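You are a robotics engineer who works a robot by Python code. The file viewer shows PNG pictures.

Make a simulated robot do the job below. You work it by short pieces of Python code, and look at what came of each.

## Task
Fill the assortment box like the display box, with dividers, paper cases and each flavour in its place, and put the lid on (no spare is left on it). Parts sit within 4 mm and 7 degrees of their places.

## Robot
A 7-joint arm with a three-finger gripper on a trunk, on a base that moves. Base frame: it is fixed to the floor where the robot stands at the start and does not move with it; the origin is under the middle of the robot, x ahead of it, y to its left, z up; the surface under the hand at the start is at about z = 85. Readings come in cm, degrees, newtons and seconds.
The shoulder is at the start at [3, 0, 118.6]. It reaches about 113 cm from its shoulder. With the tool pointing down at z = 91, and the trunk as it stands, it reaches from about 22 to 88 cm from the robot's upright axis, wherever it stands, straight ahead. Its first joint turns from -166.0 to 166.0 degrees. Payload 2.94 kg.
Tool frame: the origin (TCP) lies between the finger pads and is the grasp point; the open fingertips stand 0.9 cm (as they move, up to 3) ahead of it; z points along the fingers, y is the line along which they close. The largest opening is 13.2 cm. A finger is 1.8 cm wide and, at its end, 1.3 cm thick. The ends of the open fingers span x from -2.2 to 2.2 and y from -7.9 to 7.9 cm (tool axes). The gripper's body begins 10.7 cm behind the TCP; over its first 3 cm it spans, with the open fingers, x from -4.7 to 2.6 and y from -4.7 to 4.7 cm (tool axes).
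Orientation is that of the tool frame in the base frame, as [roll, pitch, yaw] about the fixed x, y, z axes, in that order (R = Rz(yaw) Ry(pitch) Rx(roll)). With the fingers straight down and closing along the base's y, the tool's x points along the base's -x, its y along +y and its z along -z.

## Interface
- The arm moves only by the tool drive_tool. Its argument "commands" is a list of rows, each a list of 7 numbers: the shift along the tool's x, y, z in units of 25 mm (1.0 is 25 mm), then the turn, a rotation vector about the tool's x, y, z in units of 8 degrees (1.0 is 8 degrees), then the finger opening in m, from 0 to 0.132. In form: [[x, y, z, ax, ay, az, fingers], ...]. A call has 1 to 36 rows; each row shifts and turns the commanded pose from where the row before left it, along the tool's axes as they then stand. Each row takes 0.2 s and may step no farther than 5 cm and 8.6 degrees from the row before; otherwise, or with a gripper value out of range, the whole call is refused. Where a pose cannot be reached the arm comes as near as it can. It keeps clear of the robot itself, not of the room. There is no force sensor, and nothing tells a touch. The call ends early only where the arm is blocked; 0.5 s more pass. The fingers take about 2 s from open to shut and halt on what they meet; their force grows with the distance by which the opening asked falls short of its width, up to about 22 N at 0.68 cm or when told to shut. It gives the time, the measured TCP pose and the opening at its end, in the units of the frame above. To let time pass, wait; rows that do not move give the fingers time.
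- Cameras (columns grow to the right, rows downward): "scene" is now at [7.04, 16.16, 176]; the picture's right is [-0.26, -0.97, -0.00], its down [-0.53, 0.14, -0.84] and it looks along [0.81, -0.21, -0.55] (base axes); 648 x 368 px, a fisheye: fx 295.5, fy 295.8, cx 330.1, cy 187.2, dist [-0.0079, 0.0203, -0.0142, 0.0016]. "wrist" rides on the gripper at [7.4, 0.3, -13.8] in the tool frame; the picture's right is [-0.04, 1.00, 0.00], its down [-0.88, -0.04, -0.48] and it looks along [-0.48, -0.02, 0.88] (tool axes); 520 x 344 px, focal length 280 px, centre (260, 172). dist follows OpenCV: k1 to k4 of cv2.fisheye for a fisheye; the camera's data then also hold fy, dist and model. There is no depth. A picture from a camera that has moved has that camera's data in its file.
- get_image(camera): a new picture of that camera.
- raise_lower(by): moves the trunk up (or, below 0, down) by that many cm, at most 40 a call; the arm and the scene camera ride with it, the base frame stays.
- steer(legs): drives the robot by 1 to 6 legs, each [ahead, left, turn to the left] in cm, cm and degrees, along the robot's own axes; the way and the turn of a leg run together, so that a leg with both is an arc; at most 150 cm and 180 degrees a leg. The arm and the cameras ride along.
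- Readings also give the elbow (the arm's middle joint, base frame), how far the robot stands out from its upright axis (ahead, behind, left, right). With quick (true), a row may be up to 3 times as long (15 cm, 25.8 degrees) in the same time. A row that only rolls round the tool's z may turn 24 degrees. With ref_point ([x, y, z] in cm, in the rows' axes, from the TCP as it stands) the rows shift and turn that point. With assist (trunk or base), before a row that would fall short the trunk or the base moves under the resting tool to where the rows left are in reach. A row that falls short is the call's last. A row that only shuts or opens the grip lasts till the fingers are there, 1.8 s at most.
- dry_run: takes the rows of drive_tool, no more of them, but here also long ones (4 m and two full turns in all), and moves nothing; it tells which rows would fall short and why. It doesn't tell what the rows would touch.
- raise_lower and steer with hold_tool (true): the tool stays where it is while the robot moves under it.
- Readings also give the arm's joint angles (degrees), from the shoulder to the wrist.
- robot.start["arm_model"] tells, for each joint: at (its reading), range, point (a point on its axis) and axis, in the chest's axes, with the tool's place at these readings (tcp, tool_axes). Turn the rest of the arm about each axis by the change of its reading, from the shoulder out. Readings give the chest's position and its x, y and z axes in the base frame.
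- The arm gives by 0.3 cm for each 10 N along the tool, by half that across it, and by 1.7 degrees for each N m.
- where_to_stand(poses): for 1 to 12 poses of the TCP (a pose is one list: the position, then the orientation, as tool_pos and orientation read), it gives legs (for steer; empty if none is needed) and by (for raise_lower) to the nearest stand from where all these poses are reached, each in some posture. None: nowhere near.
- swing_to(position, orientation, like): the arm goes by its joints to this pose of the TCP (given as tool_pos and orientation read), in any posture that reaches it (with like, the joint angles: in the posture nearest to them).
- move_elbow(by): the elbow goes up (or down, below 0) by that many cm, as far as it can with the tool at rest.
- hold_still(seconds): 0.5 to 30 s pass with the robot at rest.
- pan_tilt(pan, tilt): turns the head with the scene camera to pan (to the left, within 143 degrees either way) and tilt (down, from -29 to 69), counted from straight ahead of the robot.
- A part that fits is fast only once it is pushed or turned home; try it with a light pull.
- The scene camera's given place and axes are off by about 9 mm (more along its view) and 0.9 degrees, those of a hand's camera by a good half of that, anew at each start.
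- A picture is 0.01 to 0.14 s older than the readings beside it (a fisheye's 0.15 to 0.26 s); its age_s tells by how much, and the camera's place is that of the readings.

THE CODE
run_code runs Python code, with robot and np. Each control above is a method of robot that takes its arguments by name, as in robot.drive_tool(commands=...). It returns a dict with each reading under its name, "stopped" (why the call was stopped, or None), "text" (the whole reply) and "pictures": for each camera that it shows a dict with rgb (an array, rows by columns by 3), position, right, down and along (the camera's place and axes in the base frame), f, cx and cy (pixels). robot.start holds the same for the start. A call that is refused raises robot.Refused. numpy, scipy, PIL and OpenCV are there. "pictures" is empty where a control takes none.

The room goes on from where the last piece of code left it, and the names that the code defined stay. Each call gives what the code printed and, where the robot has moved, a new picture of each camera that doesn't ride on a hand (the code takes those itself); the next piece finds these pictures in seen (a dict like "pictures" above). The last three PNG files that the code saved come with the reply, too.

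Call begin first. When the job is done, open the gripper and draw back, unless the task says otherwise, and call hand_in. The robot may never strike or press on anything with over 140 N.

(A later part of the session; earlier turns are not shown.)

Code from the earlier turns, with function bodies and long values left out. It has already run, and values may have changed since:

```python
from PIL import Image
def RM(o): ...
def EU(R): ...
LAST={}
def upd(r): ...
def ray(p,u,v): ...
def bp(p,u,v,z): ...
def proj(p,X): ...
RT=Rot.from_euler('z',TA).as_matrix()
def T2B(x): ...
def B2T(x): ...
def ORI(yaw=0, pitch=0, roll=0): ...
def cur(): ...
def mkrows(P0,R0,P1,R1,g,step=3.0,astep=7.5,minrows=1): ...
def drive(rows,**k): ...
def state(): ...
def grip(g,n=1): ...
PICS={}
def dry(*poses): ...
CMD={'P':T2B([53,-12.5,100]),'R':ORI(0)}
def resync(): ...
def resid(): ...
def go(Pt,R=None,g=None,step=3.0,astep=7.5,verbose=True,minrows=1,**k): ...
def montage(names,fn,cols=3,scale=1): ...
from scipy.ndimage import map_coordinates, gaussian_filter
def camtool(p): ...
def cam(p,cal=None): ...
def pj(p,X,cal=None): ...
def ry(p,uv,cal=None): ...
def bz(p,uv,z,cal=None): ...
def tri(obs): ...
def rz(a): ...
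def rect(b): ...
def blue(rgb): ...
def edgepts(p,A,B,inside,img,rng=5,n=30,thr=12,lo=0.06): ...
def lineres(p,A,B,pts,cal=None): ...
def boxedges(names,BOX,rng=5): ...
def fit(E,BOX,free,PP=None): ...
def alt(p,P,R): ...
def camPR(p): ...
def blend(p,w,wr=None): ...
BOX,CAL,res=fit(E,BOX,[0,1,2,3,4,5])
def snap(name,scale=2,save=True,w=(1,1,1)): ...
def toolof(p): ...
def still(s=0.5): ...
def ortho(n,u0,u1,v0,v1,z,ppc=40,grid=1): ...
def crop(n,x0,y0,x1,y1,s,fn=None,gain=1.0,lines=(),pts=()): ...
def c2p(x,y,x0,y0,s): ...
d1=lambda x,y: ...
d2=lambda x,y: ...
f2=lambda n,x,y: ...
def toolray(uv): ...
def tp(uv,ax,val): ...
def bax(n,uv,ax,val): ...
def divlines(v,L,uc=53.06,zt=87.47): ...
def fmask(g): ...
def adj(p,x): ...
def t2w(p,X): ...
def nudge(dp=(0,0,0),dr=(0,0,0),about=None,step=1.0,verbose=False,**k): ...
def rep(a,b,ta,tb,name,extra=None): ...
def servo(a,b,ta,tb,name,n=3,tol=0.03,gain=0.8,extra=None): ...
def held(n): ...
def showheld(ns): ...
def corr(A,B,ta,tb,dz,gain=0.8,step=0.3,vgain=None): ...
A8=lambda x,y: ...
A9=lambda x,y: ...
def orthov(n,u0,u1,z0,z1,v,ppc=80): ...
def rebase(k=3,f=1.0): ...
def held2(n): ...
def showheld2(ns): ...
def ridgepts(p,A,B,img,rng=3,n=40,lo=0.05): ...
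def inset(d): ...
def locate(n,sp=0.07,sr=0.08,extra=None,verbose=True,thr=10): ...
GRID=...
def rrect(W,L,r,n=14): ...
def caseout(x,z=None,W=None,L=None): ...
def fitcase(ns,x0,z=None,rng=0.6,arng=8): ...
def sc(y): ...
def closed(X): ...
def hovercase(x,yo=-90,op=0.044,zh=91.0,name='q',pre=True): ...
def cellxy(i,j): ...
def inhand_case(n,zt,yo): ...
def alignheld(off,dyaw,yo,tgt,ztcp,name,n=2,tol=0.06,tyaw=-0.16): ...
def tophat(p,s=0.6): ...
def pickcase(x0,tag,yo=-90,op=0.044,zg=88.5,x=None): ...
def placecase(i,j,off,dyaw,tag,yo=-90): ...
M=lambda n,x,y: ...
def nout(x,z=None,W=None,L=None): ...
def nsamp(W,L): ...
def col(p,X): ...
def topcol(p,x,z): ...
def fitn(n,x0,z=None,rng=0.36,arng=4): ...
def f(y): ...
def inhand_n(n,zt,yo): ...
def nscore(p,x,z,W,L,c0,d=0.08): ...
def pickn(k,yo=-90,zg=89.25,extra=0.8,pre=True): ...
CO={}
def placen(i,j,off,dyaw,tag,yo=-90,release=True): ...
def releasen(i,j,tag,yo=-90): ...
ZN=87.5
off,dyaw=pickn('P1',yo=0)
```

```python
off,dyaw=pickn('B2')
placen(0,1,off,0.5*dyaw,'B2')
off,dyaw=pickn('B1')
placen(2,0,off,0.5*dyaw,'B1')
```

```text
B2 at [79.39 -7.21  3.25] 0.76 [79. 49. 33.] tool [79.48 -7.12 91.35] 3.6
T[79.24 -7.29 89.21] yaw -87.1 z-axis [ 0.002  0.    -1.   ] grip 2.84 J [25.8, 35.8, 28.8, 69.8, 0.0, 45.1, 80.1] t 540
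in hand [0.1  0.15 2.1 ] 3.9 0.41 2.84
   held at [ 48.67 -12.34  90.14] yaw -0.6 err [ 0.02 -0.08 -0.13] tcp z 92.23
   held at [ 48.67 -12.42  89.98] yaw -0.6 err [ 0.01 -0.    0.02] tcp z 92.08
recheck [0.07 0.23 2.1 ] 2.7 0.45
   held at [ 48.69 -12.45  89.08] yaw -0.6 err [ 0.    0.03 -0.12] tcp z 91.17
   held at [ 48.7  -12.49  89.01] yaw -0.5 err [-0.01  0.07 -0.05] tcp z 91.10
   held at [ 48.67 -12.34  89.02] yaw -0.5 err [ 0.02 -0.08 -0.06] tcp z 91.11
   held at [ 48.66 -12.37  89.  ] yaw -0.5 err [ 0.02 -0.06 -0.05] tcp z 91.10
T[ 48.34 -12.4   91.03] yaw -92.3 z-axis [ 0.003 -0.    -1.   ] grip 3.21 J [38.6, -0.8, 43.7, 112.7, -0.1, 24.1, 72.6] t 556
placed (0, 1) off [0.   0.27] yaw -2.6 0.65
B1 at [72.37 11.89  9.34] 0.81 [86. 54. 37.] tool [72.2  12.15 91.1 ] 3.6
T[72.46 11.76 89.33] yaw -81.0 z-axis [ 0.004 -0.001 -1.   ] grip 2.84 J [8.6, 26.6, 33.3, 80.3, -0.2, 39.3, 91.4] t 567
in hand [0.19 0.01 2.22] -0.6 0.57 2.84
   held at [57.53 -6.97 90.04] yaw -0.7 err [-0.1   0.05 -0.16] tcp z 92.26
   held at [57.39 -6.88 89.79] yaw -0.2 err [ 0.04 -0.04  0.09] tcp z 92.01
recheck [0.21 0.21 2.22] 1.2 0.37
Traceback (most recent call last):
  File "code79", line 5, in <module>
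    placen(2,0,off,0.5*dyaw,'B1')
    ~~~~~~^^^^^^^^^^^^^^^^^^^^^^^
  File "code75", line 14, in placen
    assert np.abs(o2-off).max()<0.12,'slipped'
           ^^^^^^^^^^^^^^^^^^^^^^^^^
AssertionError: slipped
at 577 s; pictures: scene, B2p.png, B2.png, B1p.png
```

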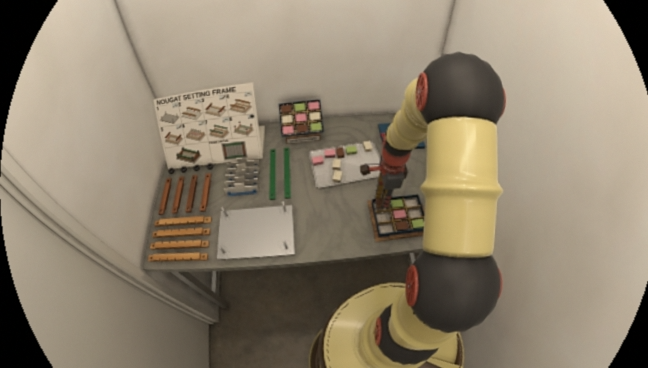

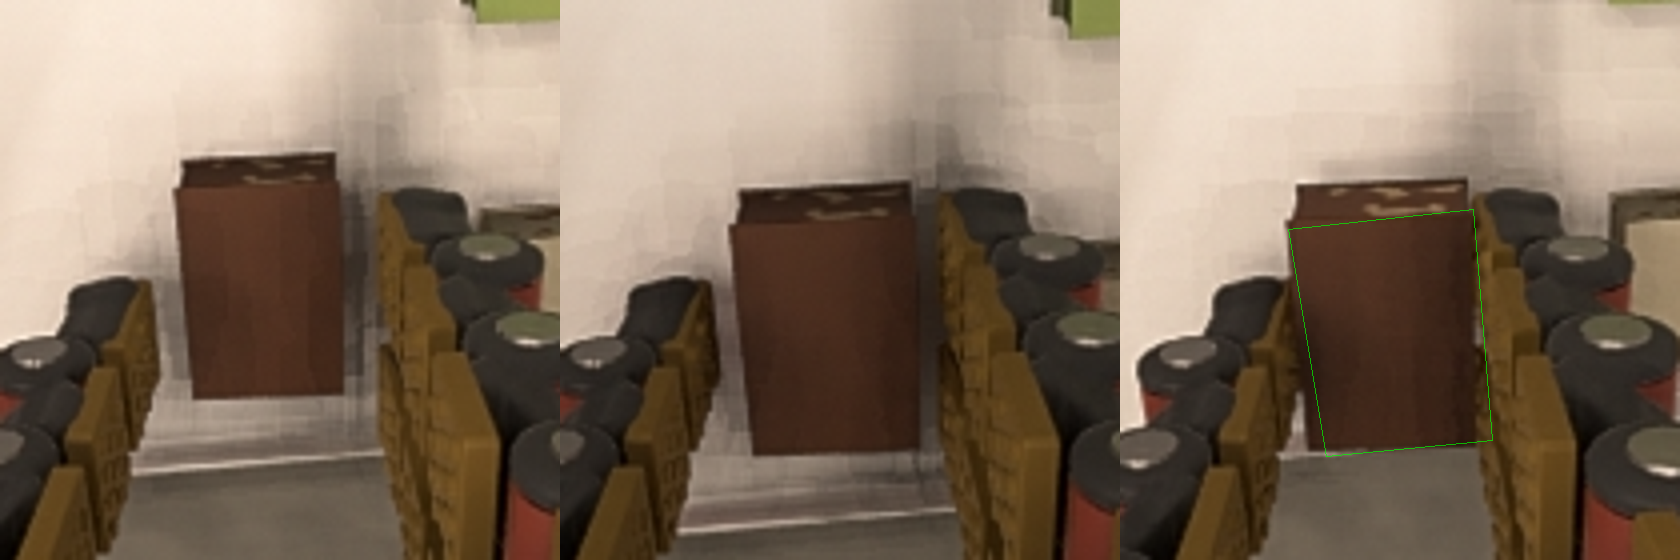

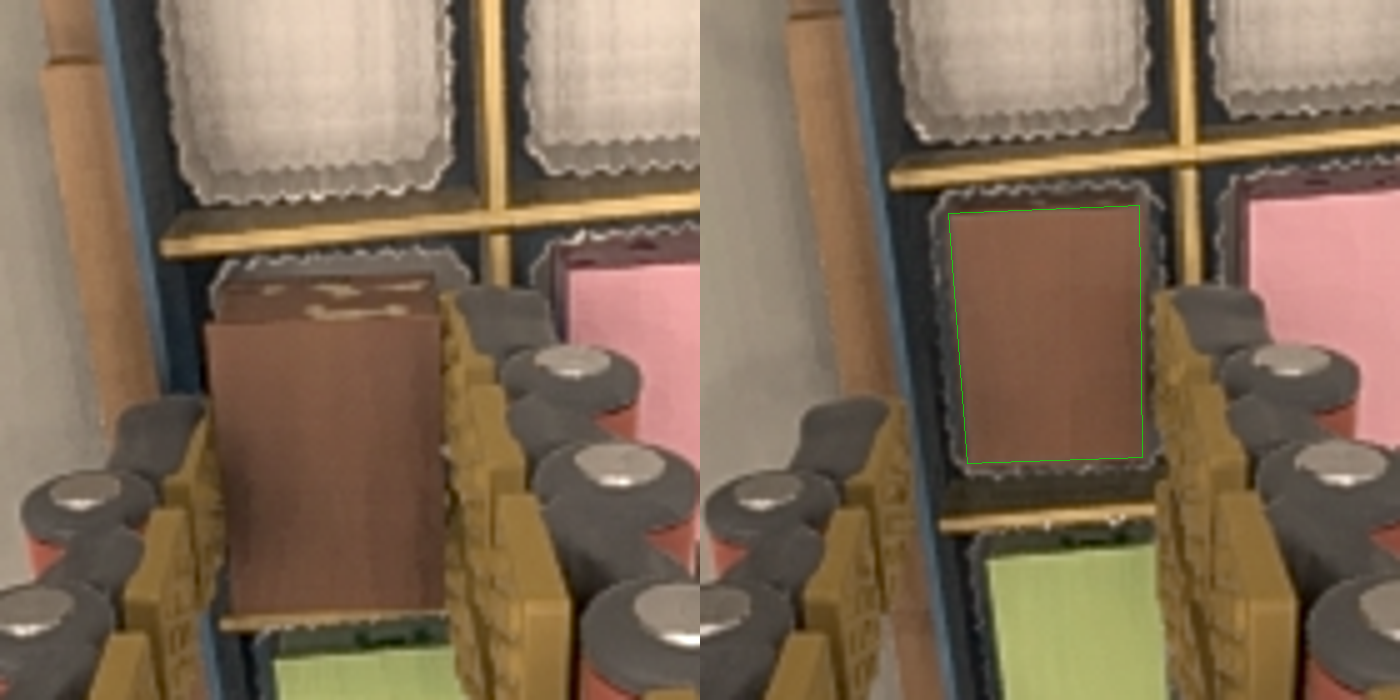

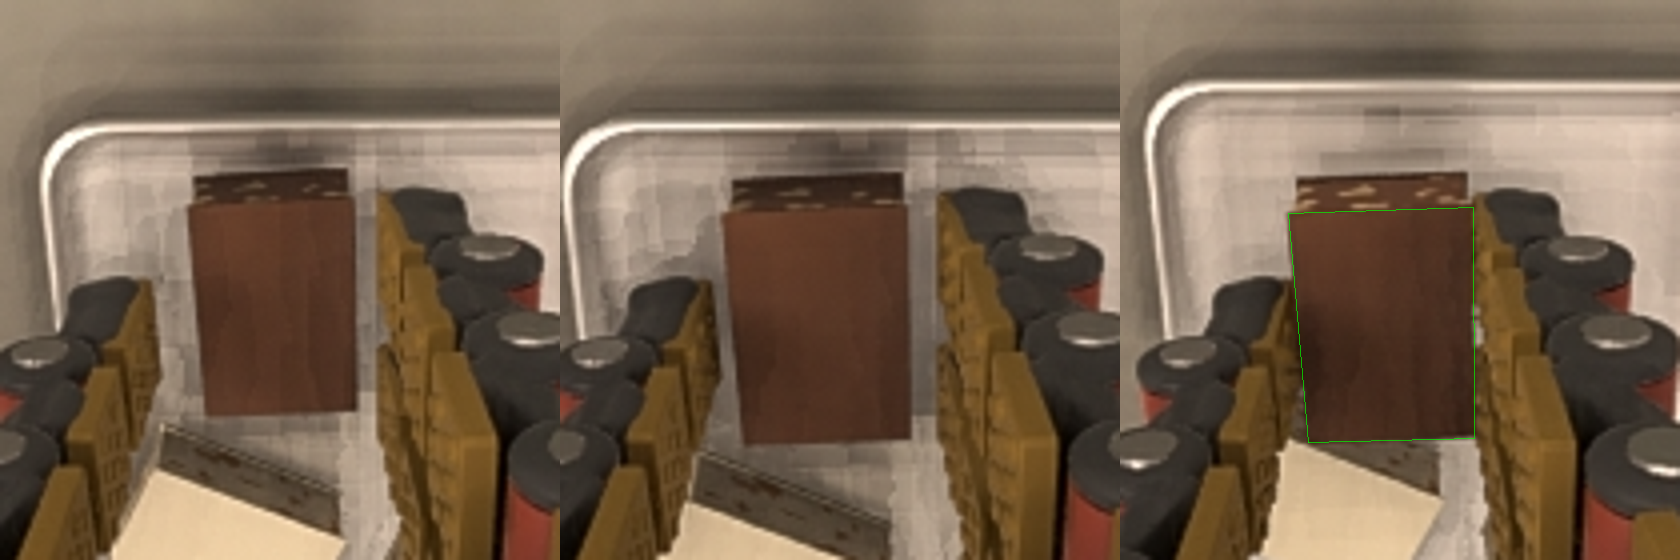

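```python
Image.fromarray(np.hstack([np.array(crop(n,190,70,330,210,5,gain=1.5)) for n in ('B1u','B1a')])).save('m.png'); print(LAST['grip_width'])
```

```text
2.84
at 577 s; pictures: m.png
```

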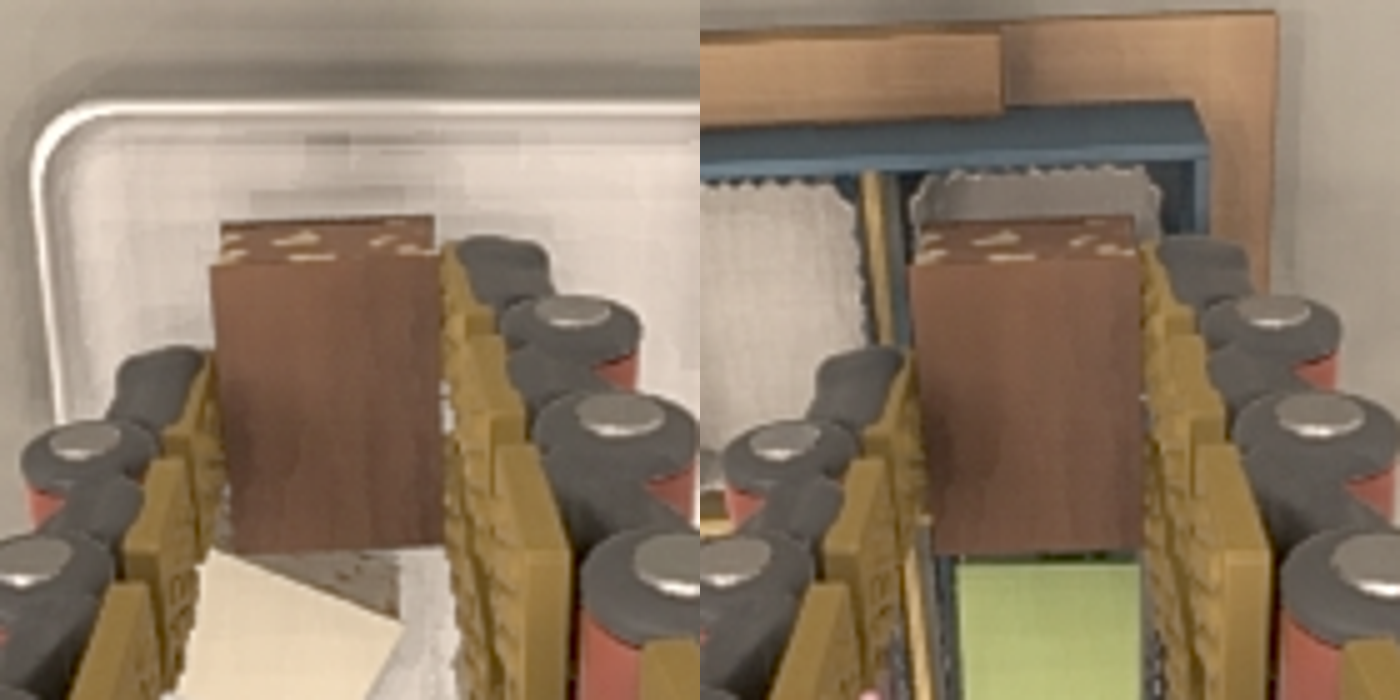

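```python
def placen(i,j,off,dyaw,tag,yo=-90,release=True,pre=True,bias=(0,-0.04)):
    off=np.array([off[0],0,off[2]]); dyaw=0
    t=cellxy(i,j)+0.6*np.clip(CO[i,j][:2],-0.1,0.1)+bias; zt=90.58 if (i==1 and (abs(yo)==90 or j==1)) else 91.0
    if pre:
        P=B2T(CMD['P']); go([P[0],P[1],94.5],step=1.5,verbose=False)
        R=ORI(yo-0.16-dyaw); o=RT.T@R@off
        go([t[0]-o[0],t[1]-o[1],94.5],R,step=2.0,verbose=False)
        go([t[0]-o[0],t[1]-o[1],92.1],R,step=0.8,verbose=False)
    alignheld(off,dyaw,yo,t,92.1,tag+'a',n=1,tol=0.08)
    o2,dy2,s=inhand_n(tag+'aL',off[2],yo); print('recheck',o2.round(2),round(dy2,1),round(s,2))
    assert abs(o2[0]-off[0])<0.12,'slipped'
    nudge((0,0,91.15-toolof(PICS[tag+'aL'])[0][2]),step=0.3)
    c=alignheld(off,dyaw,yo,t,91.05,tag+'b',n=3 if zt>90.9 else 2,tol=0.06)
    if zt<90.9:
        nudge((0,0,zt-toolof(PICS[tag+'bL'])[0][2]),step=0.2); c=alignheld(off,dyaw,yo,t,zt,tag+'b',n=0)
    assert np.abs(c[:2]-t).max()<0.16,'not aligned'
    if release: releasen(i,j,tag,yo)
placen(2,0,off,0,'B1',pre=False)
def survey(name,cells,views=(([56,-12.5,98],ORI(0,12)),)):
    for k,(P,R) in enumerate(views):
        go(P,R,g=0.132,verbose=False); grip(0.132); still(); n=name+str(k); snap(n,save=False); locate(n)
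        for (i,j) in cells:
            t=cellxy(i,j); x,s,c0=fitn(n+'L',(t[0],t[1],0),z=ZN,rng=0.36); print((i,j),'off',(x[:2]-t).round(2),'yaw %.1f'%x[2],round(s,2),c0.round())
        crop(n+'L',130,10,390,220,5,n+'.png',gain=1.3,lines=[closed(nout([*cellxy(i,j),-0.16],z=ZN)) for i,j in cells])
survey('s2',[(2,1),(0,2),(1,1),(0,1),(2,0)])
```

```text
held at [57.39 -6.88 89.79] yaw 0.0 err [ 0.04 -0.08  0.1 ] tcp z 92.00
recheck [0.2  0.15 2.22] 4.8 0.37
   held at [57.41 -6.84 88.9 ] yaw 0.1 err [ 0.02 -0.12 -0.07] tcp z 91.12
   held at [57.42 -6.96 88.87] yaw 0.1 err [ 0.01 -0.   -0.04] tcp z 91.09
T[57.34 -7.05 91.12] yaw -89.7 z-axis [-0. -0. -1.] grip 3.17 J [28.9, 7.2, 40.7, 102.7, 0.4, 29.2, 79.3] t 581
placed (2, 0) off [-0.09 -0.03] yaw 0.7 0.63
T[ 55.9  -12.51  98.03] yaw -0.3 z-axis [-0.204  0.003 -0.979] grip 13.18 J [34.0, 9.0, 33.7, 97.9, -3.8, 50.7, -12.2] t 586
locate s20 [-0.03 -0.07 -0.03 -0.01  0.01  0.01] [('0', 40, -0.0), ('1', 23, 0.01), ('3', 21, 0.01)]
(2, 1) off [-0.1  -0.01] yaw -1.3 0.67 [162. 166.  87.]
(0, 2) off [0.05 0.14] yaw 0.1 0.82 [170. 174.  93.]
(1, 1) off [0.05 0.08] yaw -1.2 0.76 [231. 146. 143.]
(0, 1) off [0.01 0.23] yaw -2.9 0.71 [119.  73.  51.]
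(2, 0) off [-0.13 -0.08] yaw 0.0 0.73 [116.  71.  49.]
at 586 s; pictures: scene, B1.png, s20.png
```

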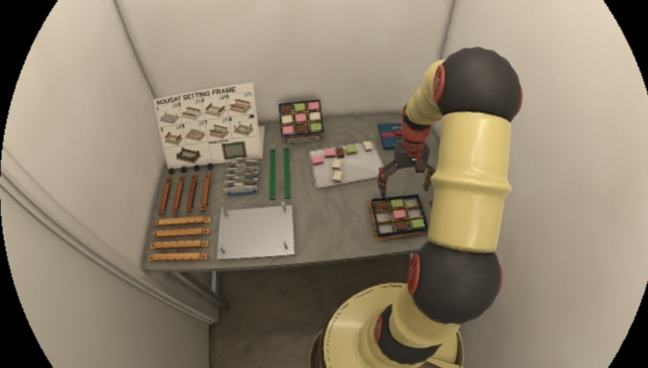

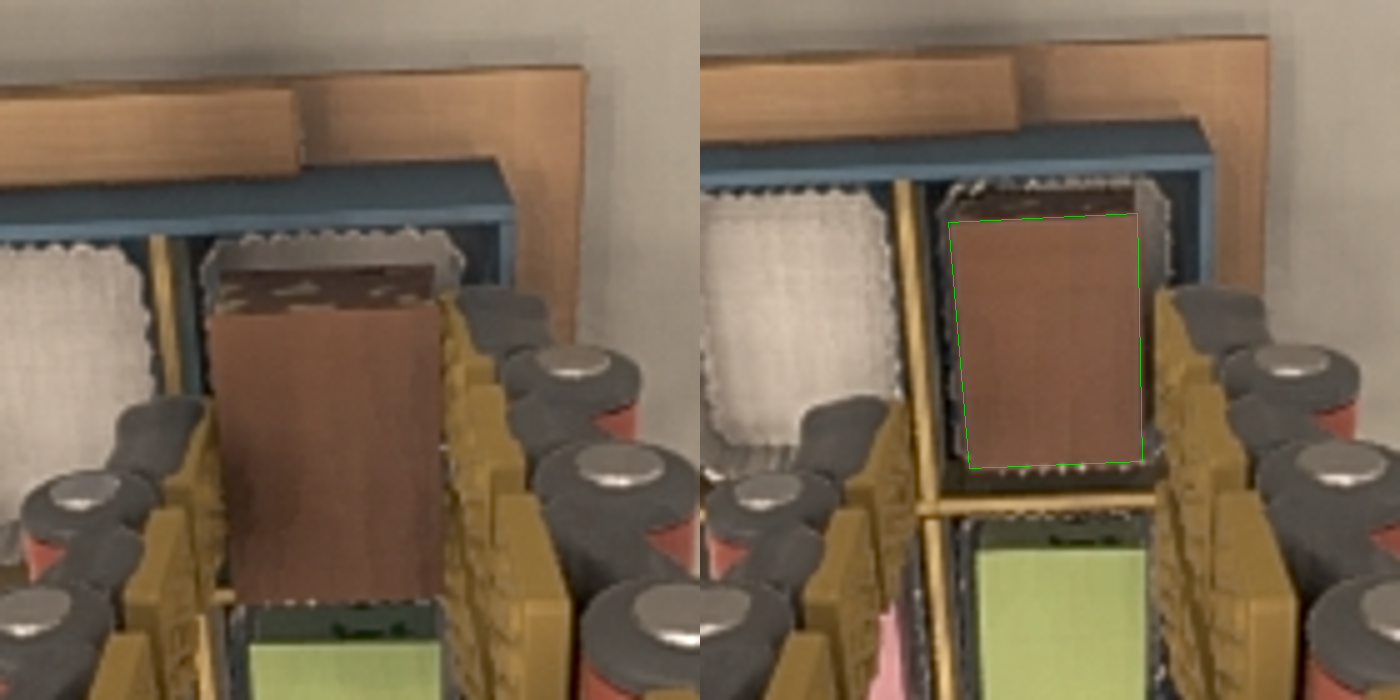

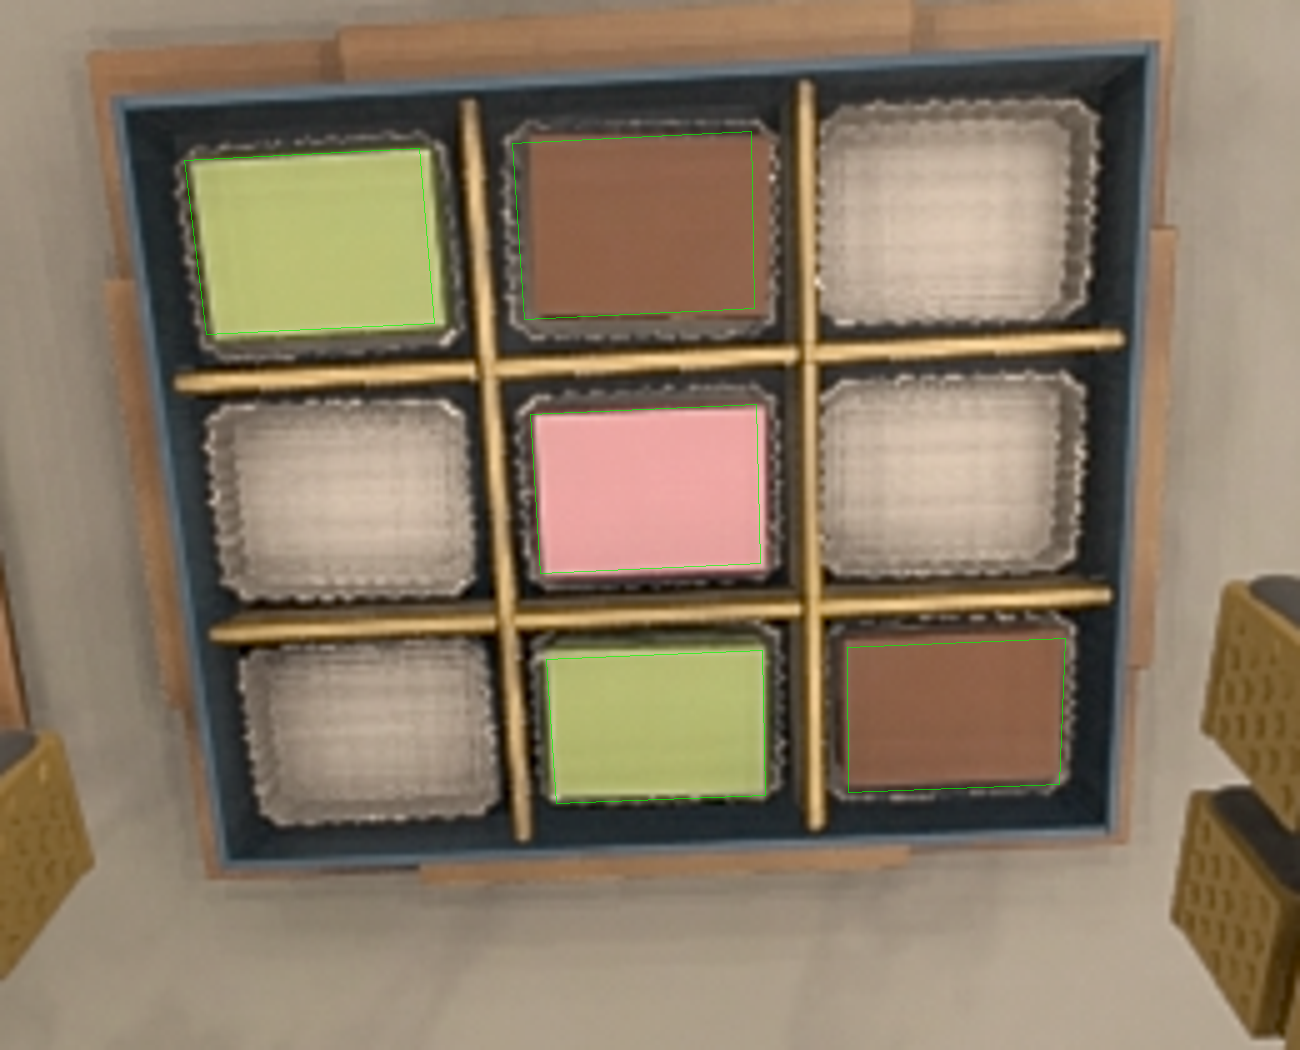

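```python
def goldpts(p,A,B,rng=3,n=40):
    f=p['rgb'].astype(float); img=np.clip((f[...,0]+f[...,1])/2,0,255)*np.clip(((f[...,0]-f[...,2])/(f[...,0]+1)-0.2)/0.15,0,1)
    out=[]; a,b=pj(p,A)[0],pj(p,B)[0]; t=(b-a)/np.linalg.norm(b-a); nn=np.array([-t[1],t[0]]); s=np.arange(-rng-3,rng+3.01,0.1)
    for k in np.linspace(0.04,0.96,n):
        q=pj(p,A+(B-A)*k)[0]
        if not(8<q[0]<512 and 8<q[1]<336): continue
        pr=np.mean([map_coordinates(img,[q[1]+s*nn[1]+j*t[1],q[0]+s*nn[0]+j*t[0]],order=1) for j in (-1,0,1)],0)
        gd=np.gradient(gaussian_filter(pr,3),0.1); i=np.argmax(gd); j=np.argmin(gd)
        if gd[i]>20 and gd[j]<-20 and 18<j-i<45: out.append(q+(s[i]+s[j])/2*nn)
    return np.array(out).reshape(-1,2)
_loc0=locate
def locate(n,verbose=True,extra=None,**k):
    q=_loc0(n,verbose=verbose,extra=extra,**k); p=PICS[n]; m=fmask(p['grip']); dv=[]
    for A,B in np.array(GRID[:2]):
        pts=goldpts(q,A,B); pts=np.array([a for a in pts if not m[int(a[1]),int(a[0])]]).reshape(-1,2)
        if len(pts)>5:
            X=bz(q,pts,87.65); dv.append((np.median(X[:,1]-np.interp(X[:,0],[A[0],B[0]],[A[1],B[1]])),len(pts)))
    q['dv']=dv
    return q
for n in ['G1b','G2b','B2b','B1b','P1b','G1e','G2e','B2e','s20','l14']: print(n,[(round(a,2),b) for a,b in locate(n,verbose=False)['dv']])
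```

```text
G1b [(np.float64(0.04), 39), (np.float64(0.07), 12)]
G2b [(np.float64(0.01), 38)]
B2b [(np.float64(0.05), 38), (np.float64(0.0), 13)]
B1b [(np.float64(0.11), 12)]
P1b [(np.float64(-0.01), 12), (np.float64(0.05), 15)]
G1e [(np.float64(0.06), 38), (np.float64(0.08), 10)]
G2e [(np.float64(-0.05), 13), (np.float64(0.02), 38)]
B2e [(np.float64(0.18), 38), (np.float64(0.17), 12)]
s20 [(np.float64(0.15), 21), (np.float64(0.14), 20)]
l14 [(np.float64(-0.04), 38)]
at 586 s; pictures: none, as the robot has not moved
```

```python
for n in ['s10' if 's10' in PICS else 's1','l13','s20']: print(n,[(round(a,2),b) for a,b in locate(n)['dv']])
crop('s20L',130,10,390,220,5,'m.png',gain=1.3,lines=GRID+[closed(rect(BOX))]);
```

```text
locate s1 [ 0.01 -0.1   0.04 -0.03  0.01 -0.08] [('0', 40, 0.0), ('1', 23, 0.0), ('3', 21, -0.0)]
s1 [(np.float64(-0.01), 21), (np.float64(0.06), 22)]
locate l13 [-0.11 -0.   -0.09  0.    0.02  0.08] [('0', 40, 0.01), ('1', 17, -0.01), ('3', 20, -0.04)]
l13 [(np.float64(-0.03), 15), (np.float64(0.06), 15)]
locate s20 [-0.03 -0.07 -0.03 -0.01  0.01  0.01] [('0', 40, -0.0), ('1', 23, 0.01), ('3', 21, 0.01)]
s20 [(np.float64(0.15), 21), (np.float64(0.14), 20)]
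at 586 s; pictures: m.png
```

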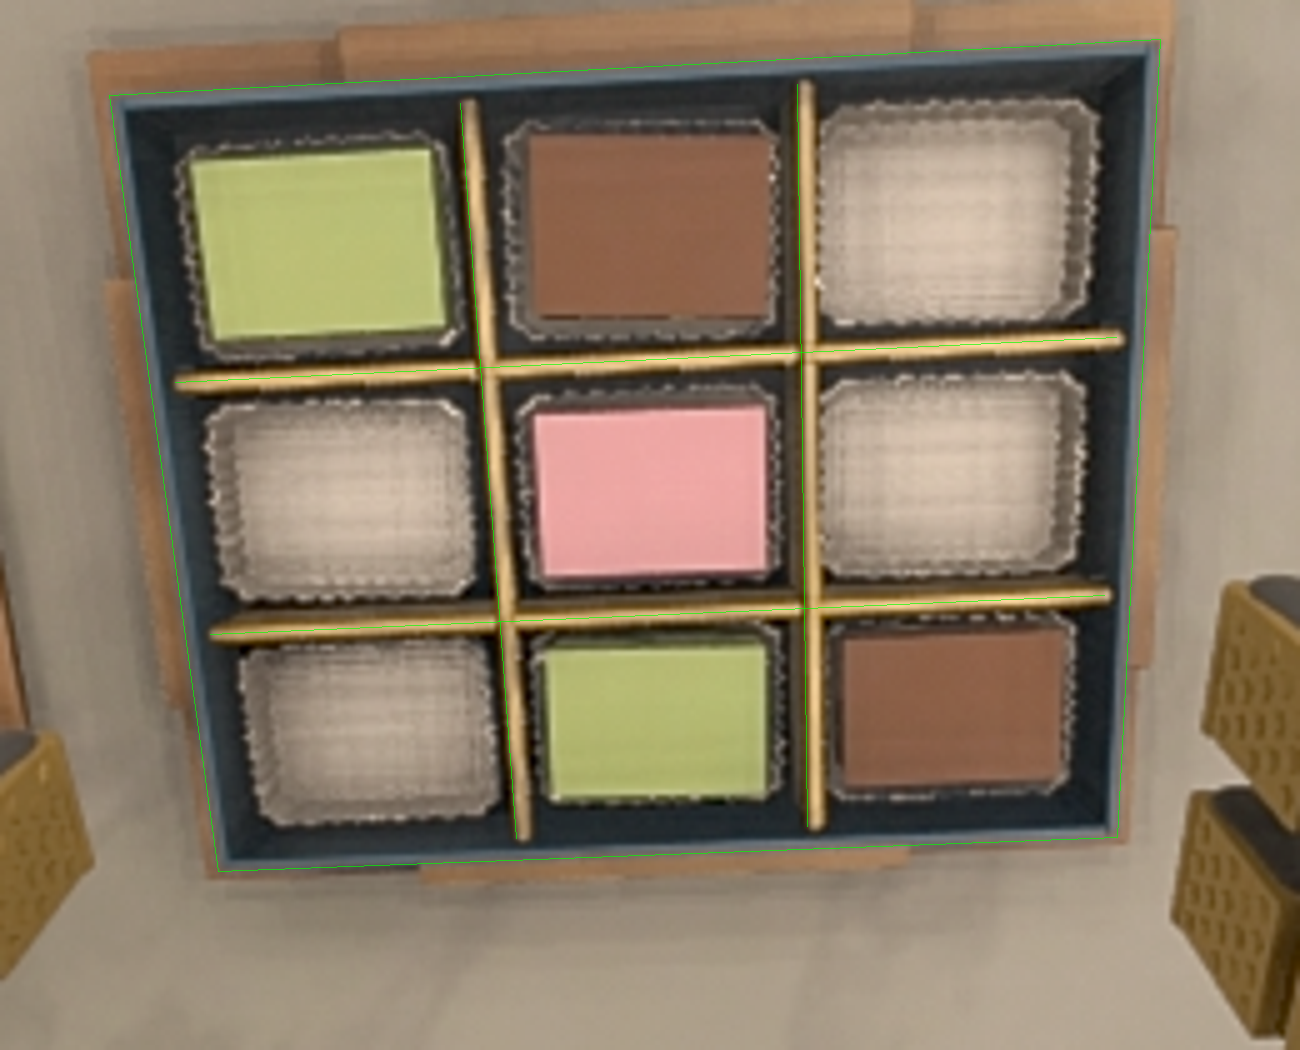

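```python
locate=_loc0
off,dyaw=pickn('C1')
placen(1,2,off,0,'C1',bias=(0,-0.03))
off,dyaw=pickn('C2')
placen(1,0,off,0,'C2',bias=(0,0.0))
```

```text
C1 at [71.84  6.52 71.56] 0.81 [176. 153. 118.] tool [71.78  6.7  91.17] 3.64
T[71.63  6.65 89.22] yaw -18.7 z-axis [-0.001 -0.003 -1.   ] grip 2.85 J [13.5, 25.2, 34.2, 82.2, -0.2, 38.2, 24.2] t 593
in hand [-0.26 -0.02  2.17] 0.1 0.49 2.85
   held at [ 52.89 -18.02  89.93] yaw -0.1 err [ 0.13 -0.09 -0.  ] tcp z 92.10
   held at [ 52.91 -18.09  89.86] yaw -0.1 err [ 0.11 -0.02  0.07] tcp z 92.03
recheck [-0.08 -0.03  2.17] -0.1 0.54
Traceback (most recent call last):
  File "code84", line 4, in <module>
    placen(1,2,off,0,'C1',bias=(0,-0.03))
    ~~~~~~^^^^^^^^^^^^^^^^^^^^^^^^^^^^^^^
  File "code81", line 12, in placen
    assert abs(o2[0]-off[0])<0.12,'slipped'
           ^^^^^^^^^^^^^^^^^^^^^^
AssertionError: slipped
at 603 s; pictures: scene, C1p.png
```

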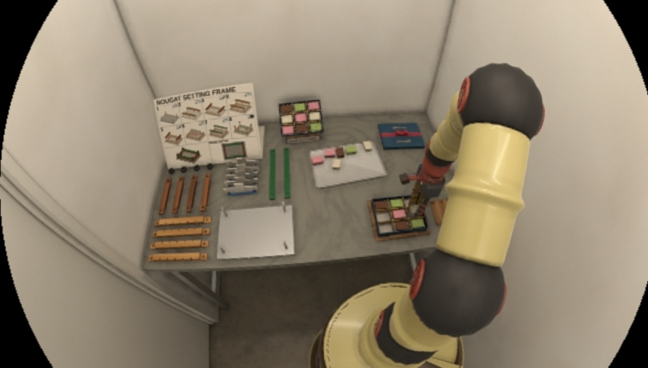

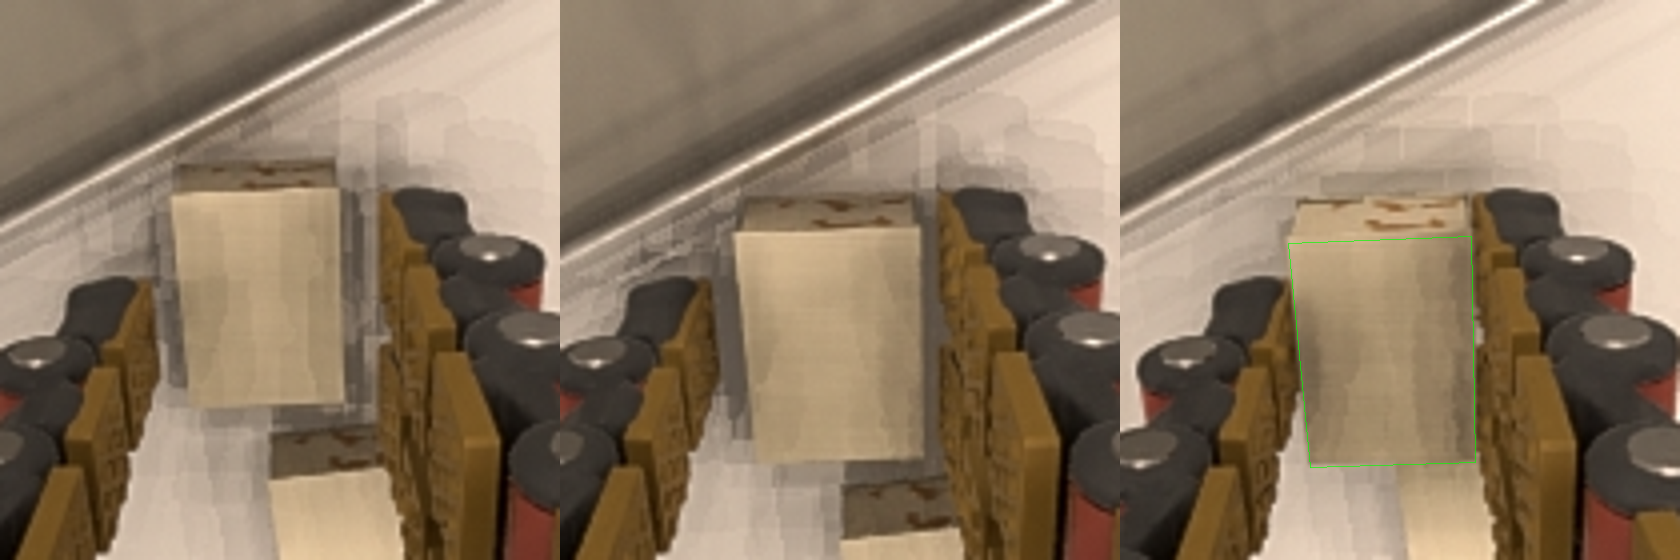

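```python
print(inhand_n('C1d',off[2],-90),inhand_n('C1a',off[2],-90))
Image.fromarray(np.hstack([np.array(crop(n,200,90,320,210,4,gain=1.2)) for n in ('C1d','C1u','C1a')])).save('m.png')
```

```text
(array([-0.14410461,  0.10089495,  2.1737155 ]), np.float64(-0.2749911577846973), np.float64(0.7266802787780762)) (array([-0.08241835, -0.0283752 ,  2.17375756]), np.float64(-0.14226039051191297), np.float64(0.5436698794364929))
at 603 s; pictures: m.png
```

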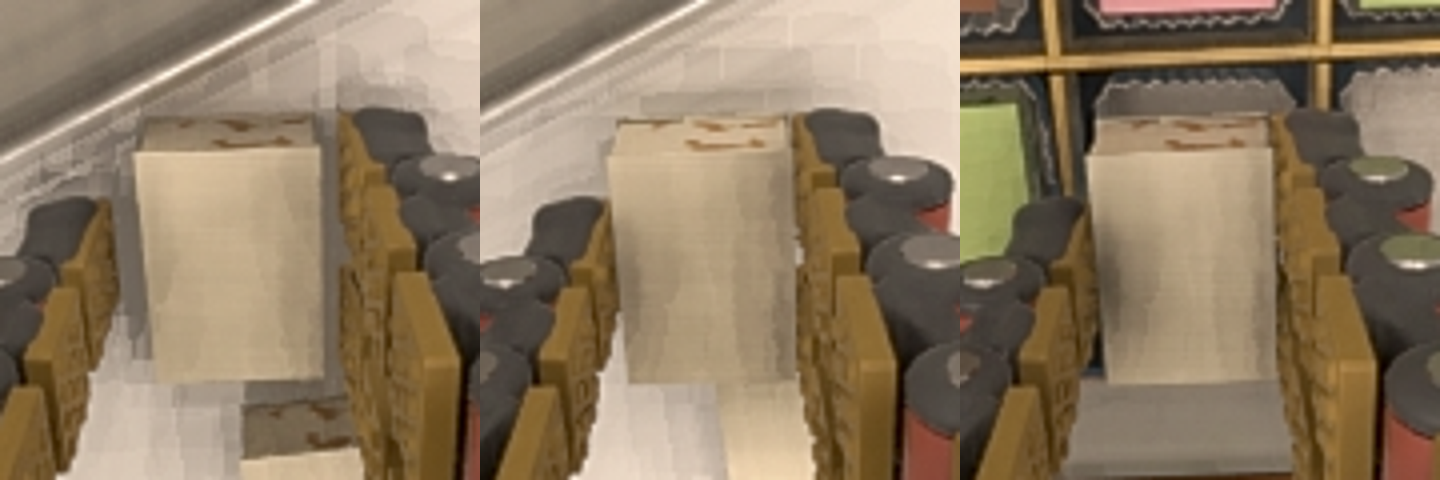

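```python
off[0]=-0.13
placen(1,2,off,0,'C1',bias=(0,-0.03),pre=False)
def pick2(k,**kw):
    off,dyaw=pickn(k,**kw); o=inhand_n(k+'d',off[2],kw.get('yo',-90))[0]; print('pre-lift x',o.round(2)); off[0]=o[0]; return off
off=pick2('C2')
placen(1,0,off,0,'C2',bias=(0,0.0))
```

```text
held at [ 52.91 -17.96  89.86] yaw -0.1 err [ 0.11 -0.15  0.07] tcp z 92.03
   held at [ 53.07 -18.18  89.99] yaw -0.1 err [-0.05  0.07 -0.06] tcp z 92.16
recheck [-0.08 -0.03  2.17] -0.2 0.53
   held at [ 53.14 -18.14  89.  ] yaw -0.1 err [-0.12  0.03 -0.12] tcp z 91.17
   held at [ 52.98 -18.14  88.92] yaw -0.1 err [ 0.04  0.03 -0.04] tcp z 91.09
   held at [ 52.96 -18.12  88.44] yaw -0.1 err [ 0.06  0.01 -0.03] tcp z 90.61
T[ 53.07 -18.16  90.7 ] yaw -90.1 z-axis [ 0.003 -0.002 -1.   ] grip 3.21 J [43.5, 6.5, 41.5, 103.8, 0.1, 27.8, 65.3] t 609
placed (1, 2) off [-0.08 -0.05] yaw -0.5 0.78
C2 at [77.62  6.16 76.1 ] 0.79 [192. 165. 129.] tool [77.54  6.37 91.2 ] 3.58
T[77.63  6.17 89.25] yaw -14.1 z-axis [-0.001 -0.003 -1.   ] grip 2.81 J [14.3, 32.8, 30.1, 73.0, -0.2, 43.9, 18.8] t 620
in hand [ 0.04 -0.01  2.14] 2.0 0.49 2.81
pre-lift x [0.06 0.11 2.14]
   held at [52.86 -6.94 89.75] yaw -0.0 err [0.21 0.02 0.21] tcp z 91.89
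   held at [53.08 -6.87 89.99] yaw -0.0 err [-0.02 -0.05 -0.03] tcp z 92.13
recheck [ 0.18 -0.01  2.14] 0.0 0.54
Traceback (most recent call last):
  File "code86", line 7, in <module>
    placen(1,0,off,0,'C2',bias=(0,0.0))
    ~~~~~~^^^^^^^^^^^^^^^^^^^^^^^^^^^^^
  File "code81", line 12, in placen
    assert abs(o2[0]-off[0])<0.12,'slipped'
           ^^^^^^^^^^^^^^^^^^^^^^
AssertionError: slipped
at 631 s; pictures: scene, C1.png, C2p.png
```

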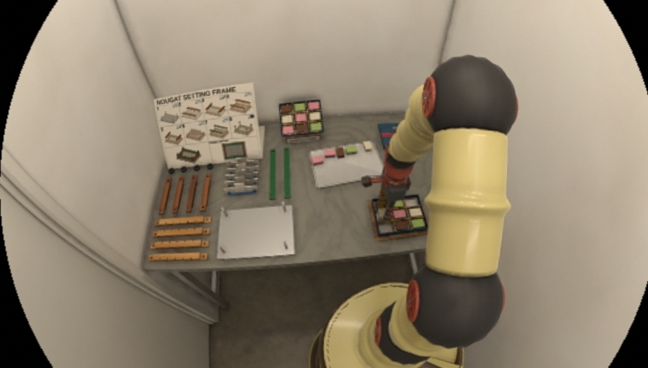

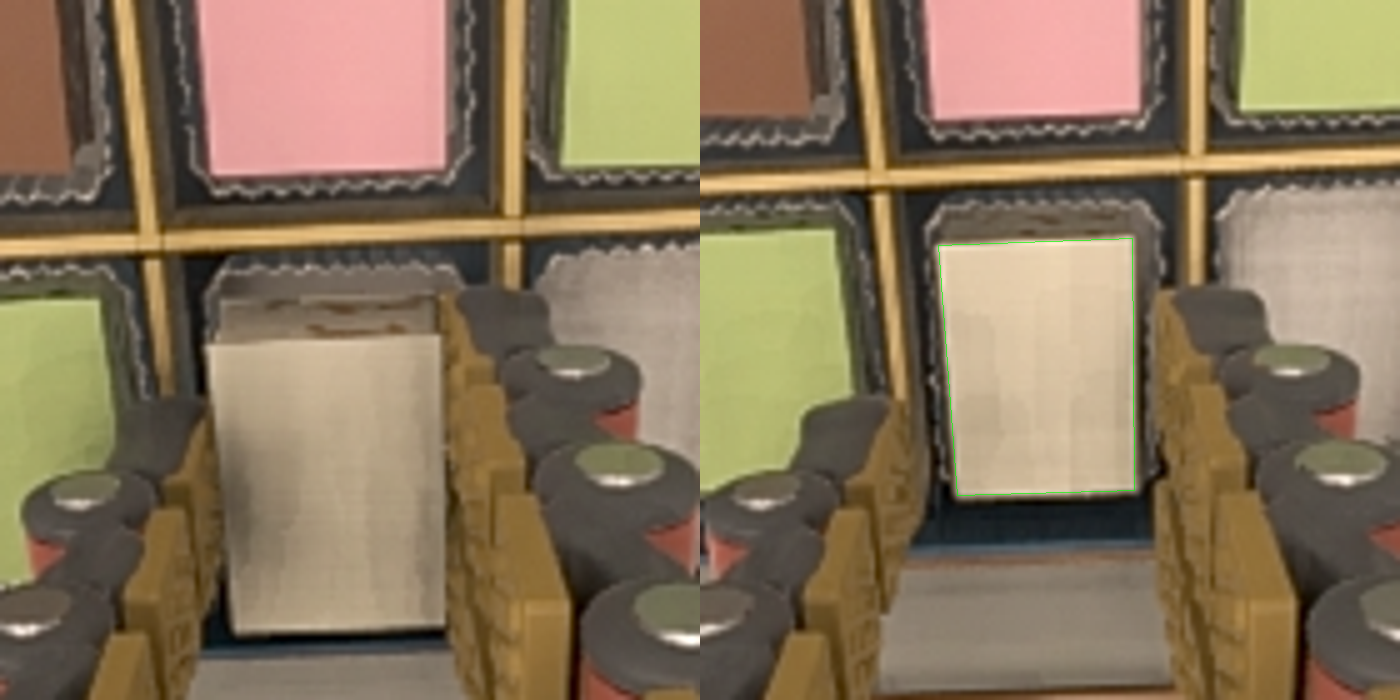

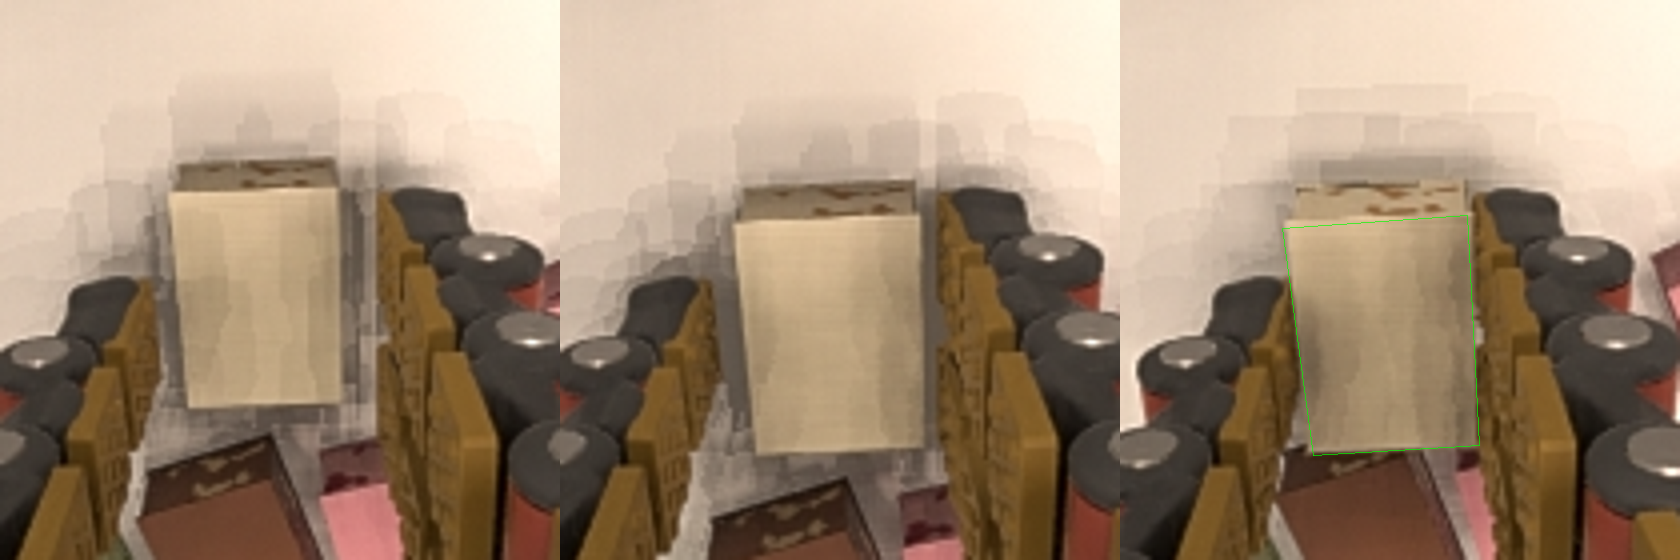

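```python
Image.fromarray(np.hstack([np.array(crop(n,200,90,320,210,4,gain=1.2)) for n in ('C2d','C2u','C2a')])).save('m.png')
```

```text
at 631 s; pictures: m.png
```

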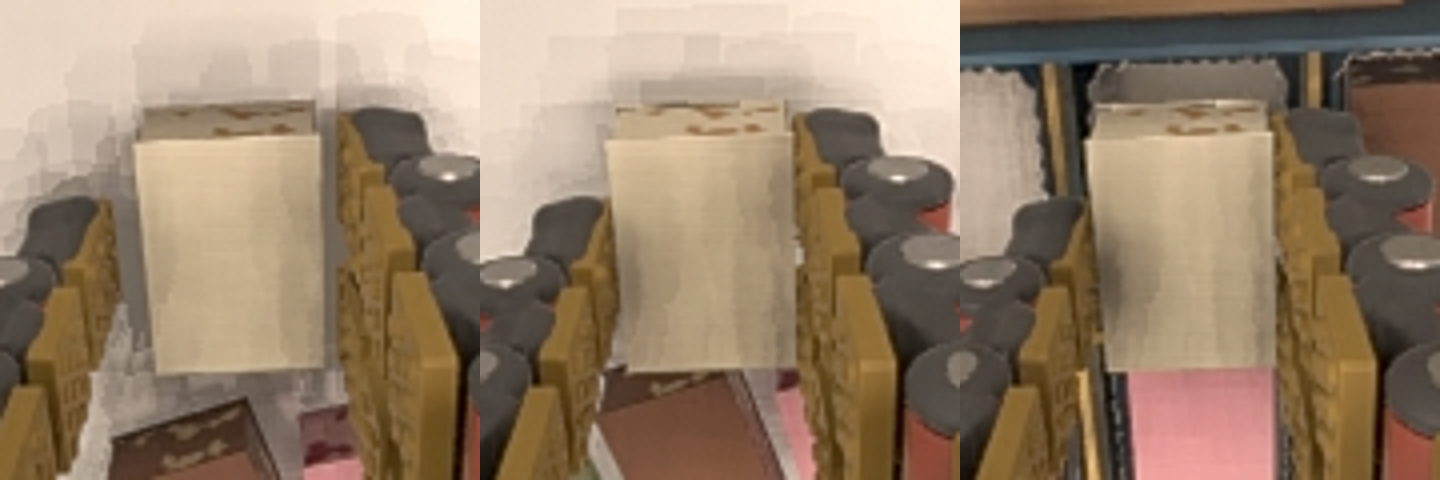

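```python
off[0]=0.12
placen(1,0,off,0,'C2',bias=(0,0.0),pre=False)
off=pick2('P3')
placen(0,0,off,0,'P3',bias=(0,0.0))
```

```text
held at [53.08 -6.81 89.99] yaw -0.0 err [-0.02 -0.11 -0.03] tcp z 92.13
   held at [53.11 -6.84 90.07] yaw -0.1 err [-0.04 -0.08 -0.11] tcp z 92.21
recheck [ 0.18 -0.01  2.14] -0.2 0.53
   held at [53.18 -6.87 89.07] yaw -0.1 err [-0.11 -0.05 -0.15] tcp z 91.20
   held at [53.08 -6.97 88.91] yaw -0.1 err [-0.01  0.05  0.01] tcp z 91.04
   held at [53.02 -7.   88.48] yaw -0.1 err [ 0.05  0.08 -0.03] tcp z 90.61
T[53.   -6.96 90.62] yaw -90.6 z-axis [-0.    -0.005 -1.   ] grip 3.15 J [29.5, 2.9, 42.9, 108.3, -0.6, 25.7, 80.3] t 638
placed (1, 0) off [-0.07 -0.17] yaw -0.8 0.76
P3 at [80.1  13.02  8.25] 0.67 [176. 104. 100.] tool [80.1  13.06 91.1 ] 3.6
T[80.21 13.05 89.23] yaw -81.9 z-axis [-0.001 -0.007 -1.   ] grip 2.84 J [8.7, 37.6, 27.6, 67.2, -0.5, 47.4, 92.5] t 649
in hand [-0.01 -0.02  2.21] 0.0 0.59 2.84
pre-lift x [ 0.04 -0.02  2.21]
   held at [48.6  -6.95 89.86] yaw -0.2 err [0.06 0.05 0.03] tcp z 92.07
recheck [-0.03 -0.02  2.21] 0.1 0.55
   held at [48.48 -6.89 88.93] yaw -0.2 err [ 0.17 -0.02 -0.09] tcp z 91.14
   held at [48.58 -6.91 88.81] yaw -0.2 err [0.07 0.   0.03] tcp z 91.02
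   held at [48.58 -6.91 88.81] yaw -0.2 err [ 0.07 -0.    0.03] tcp z 91.02
   held at [48.75 -6.93 88.84] yaw -0.2 err [-0.1   0.02 -0.  ] tcp z 91.05
T[48.75 -6.87 91.18] yaw -90.2 z-axis [-0.002  0.    -1.   ] grip 3.17 J [30.7, -2.1, 44.2, 114.1, 0.1, 23.8, 78.2] t 664
placed (0, 0) off [ 0.14 -0.08] yaw 0.3 0.68
at 666 s; pictures: scene, C2.png, P3p.png, P3.png
```

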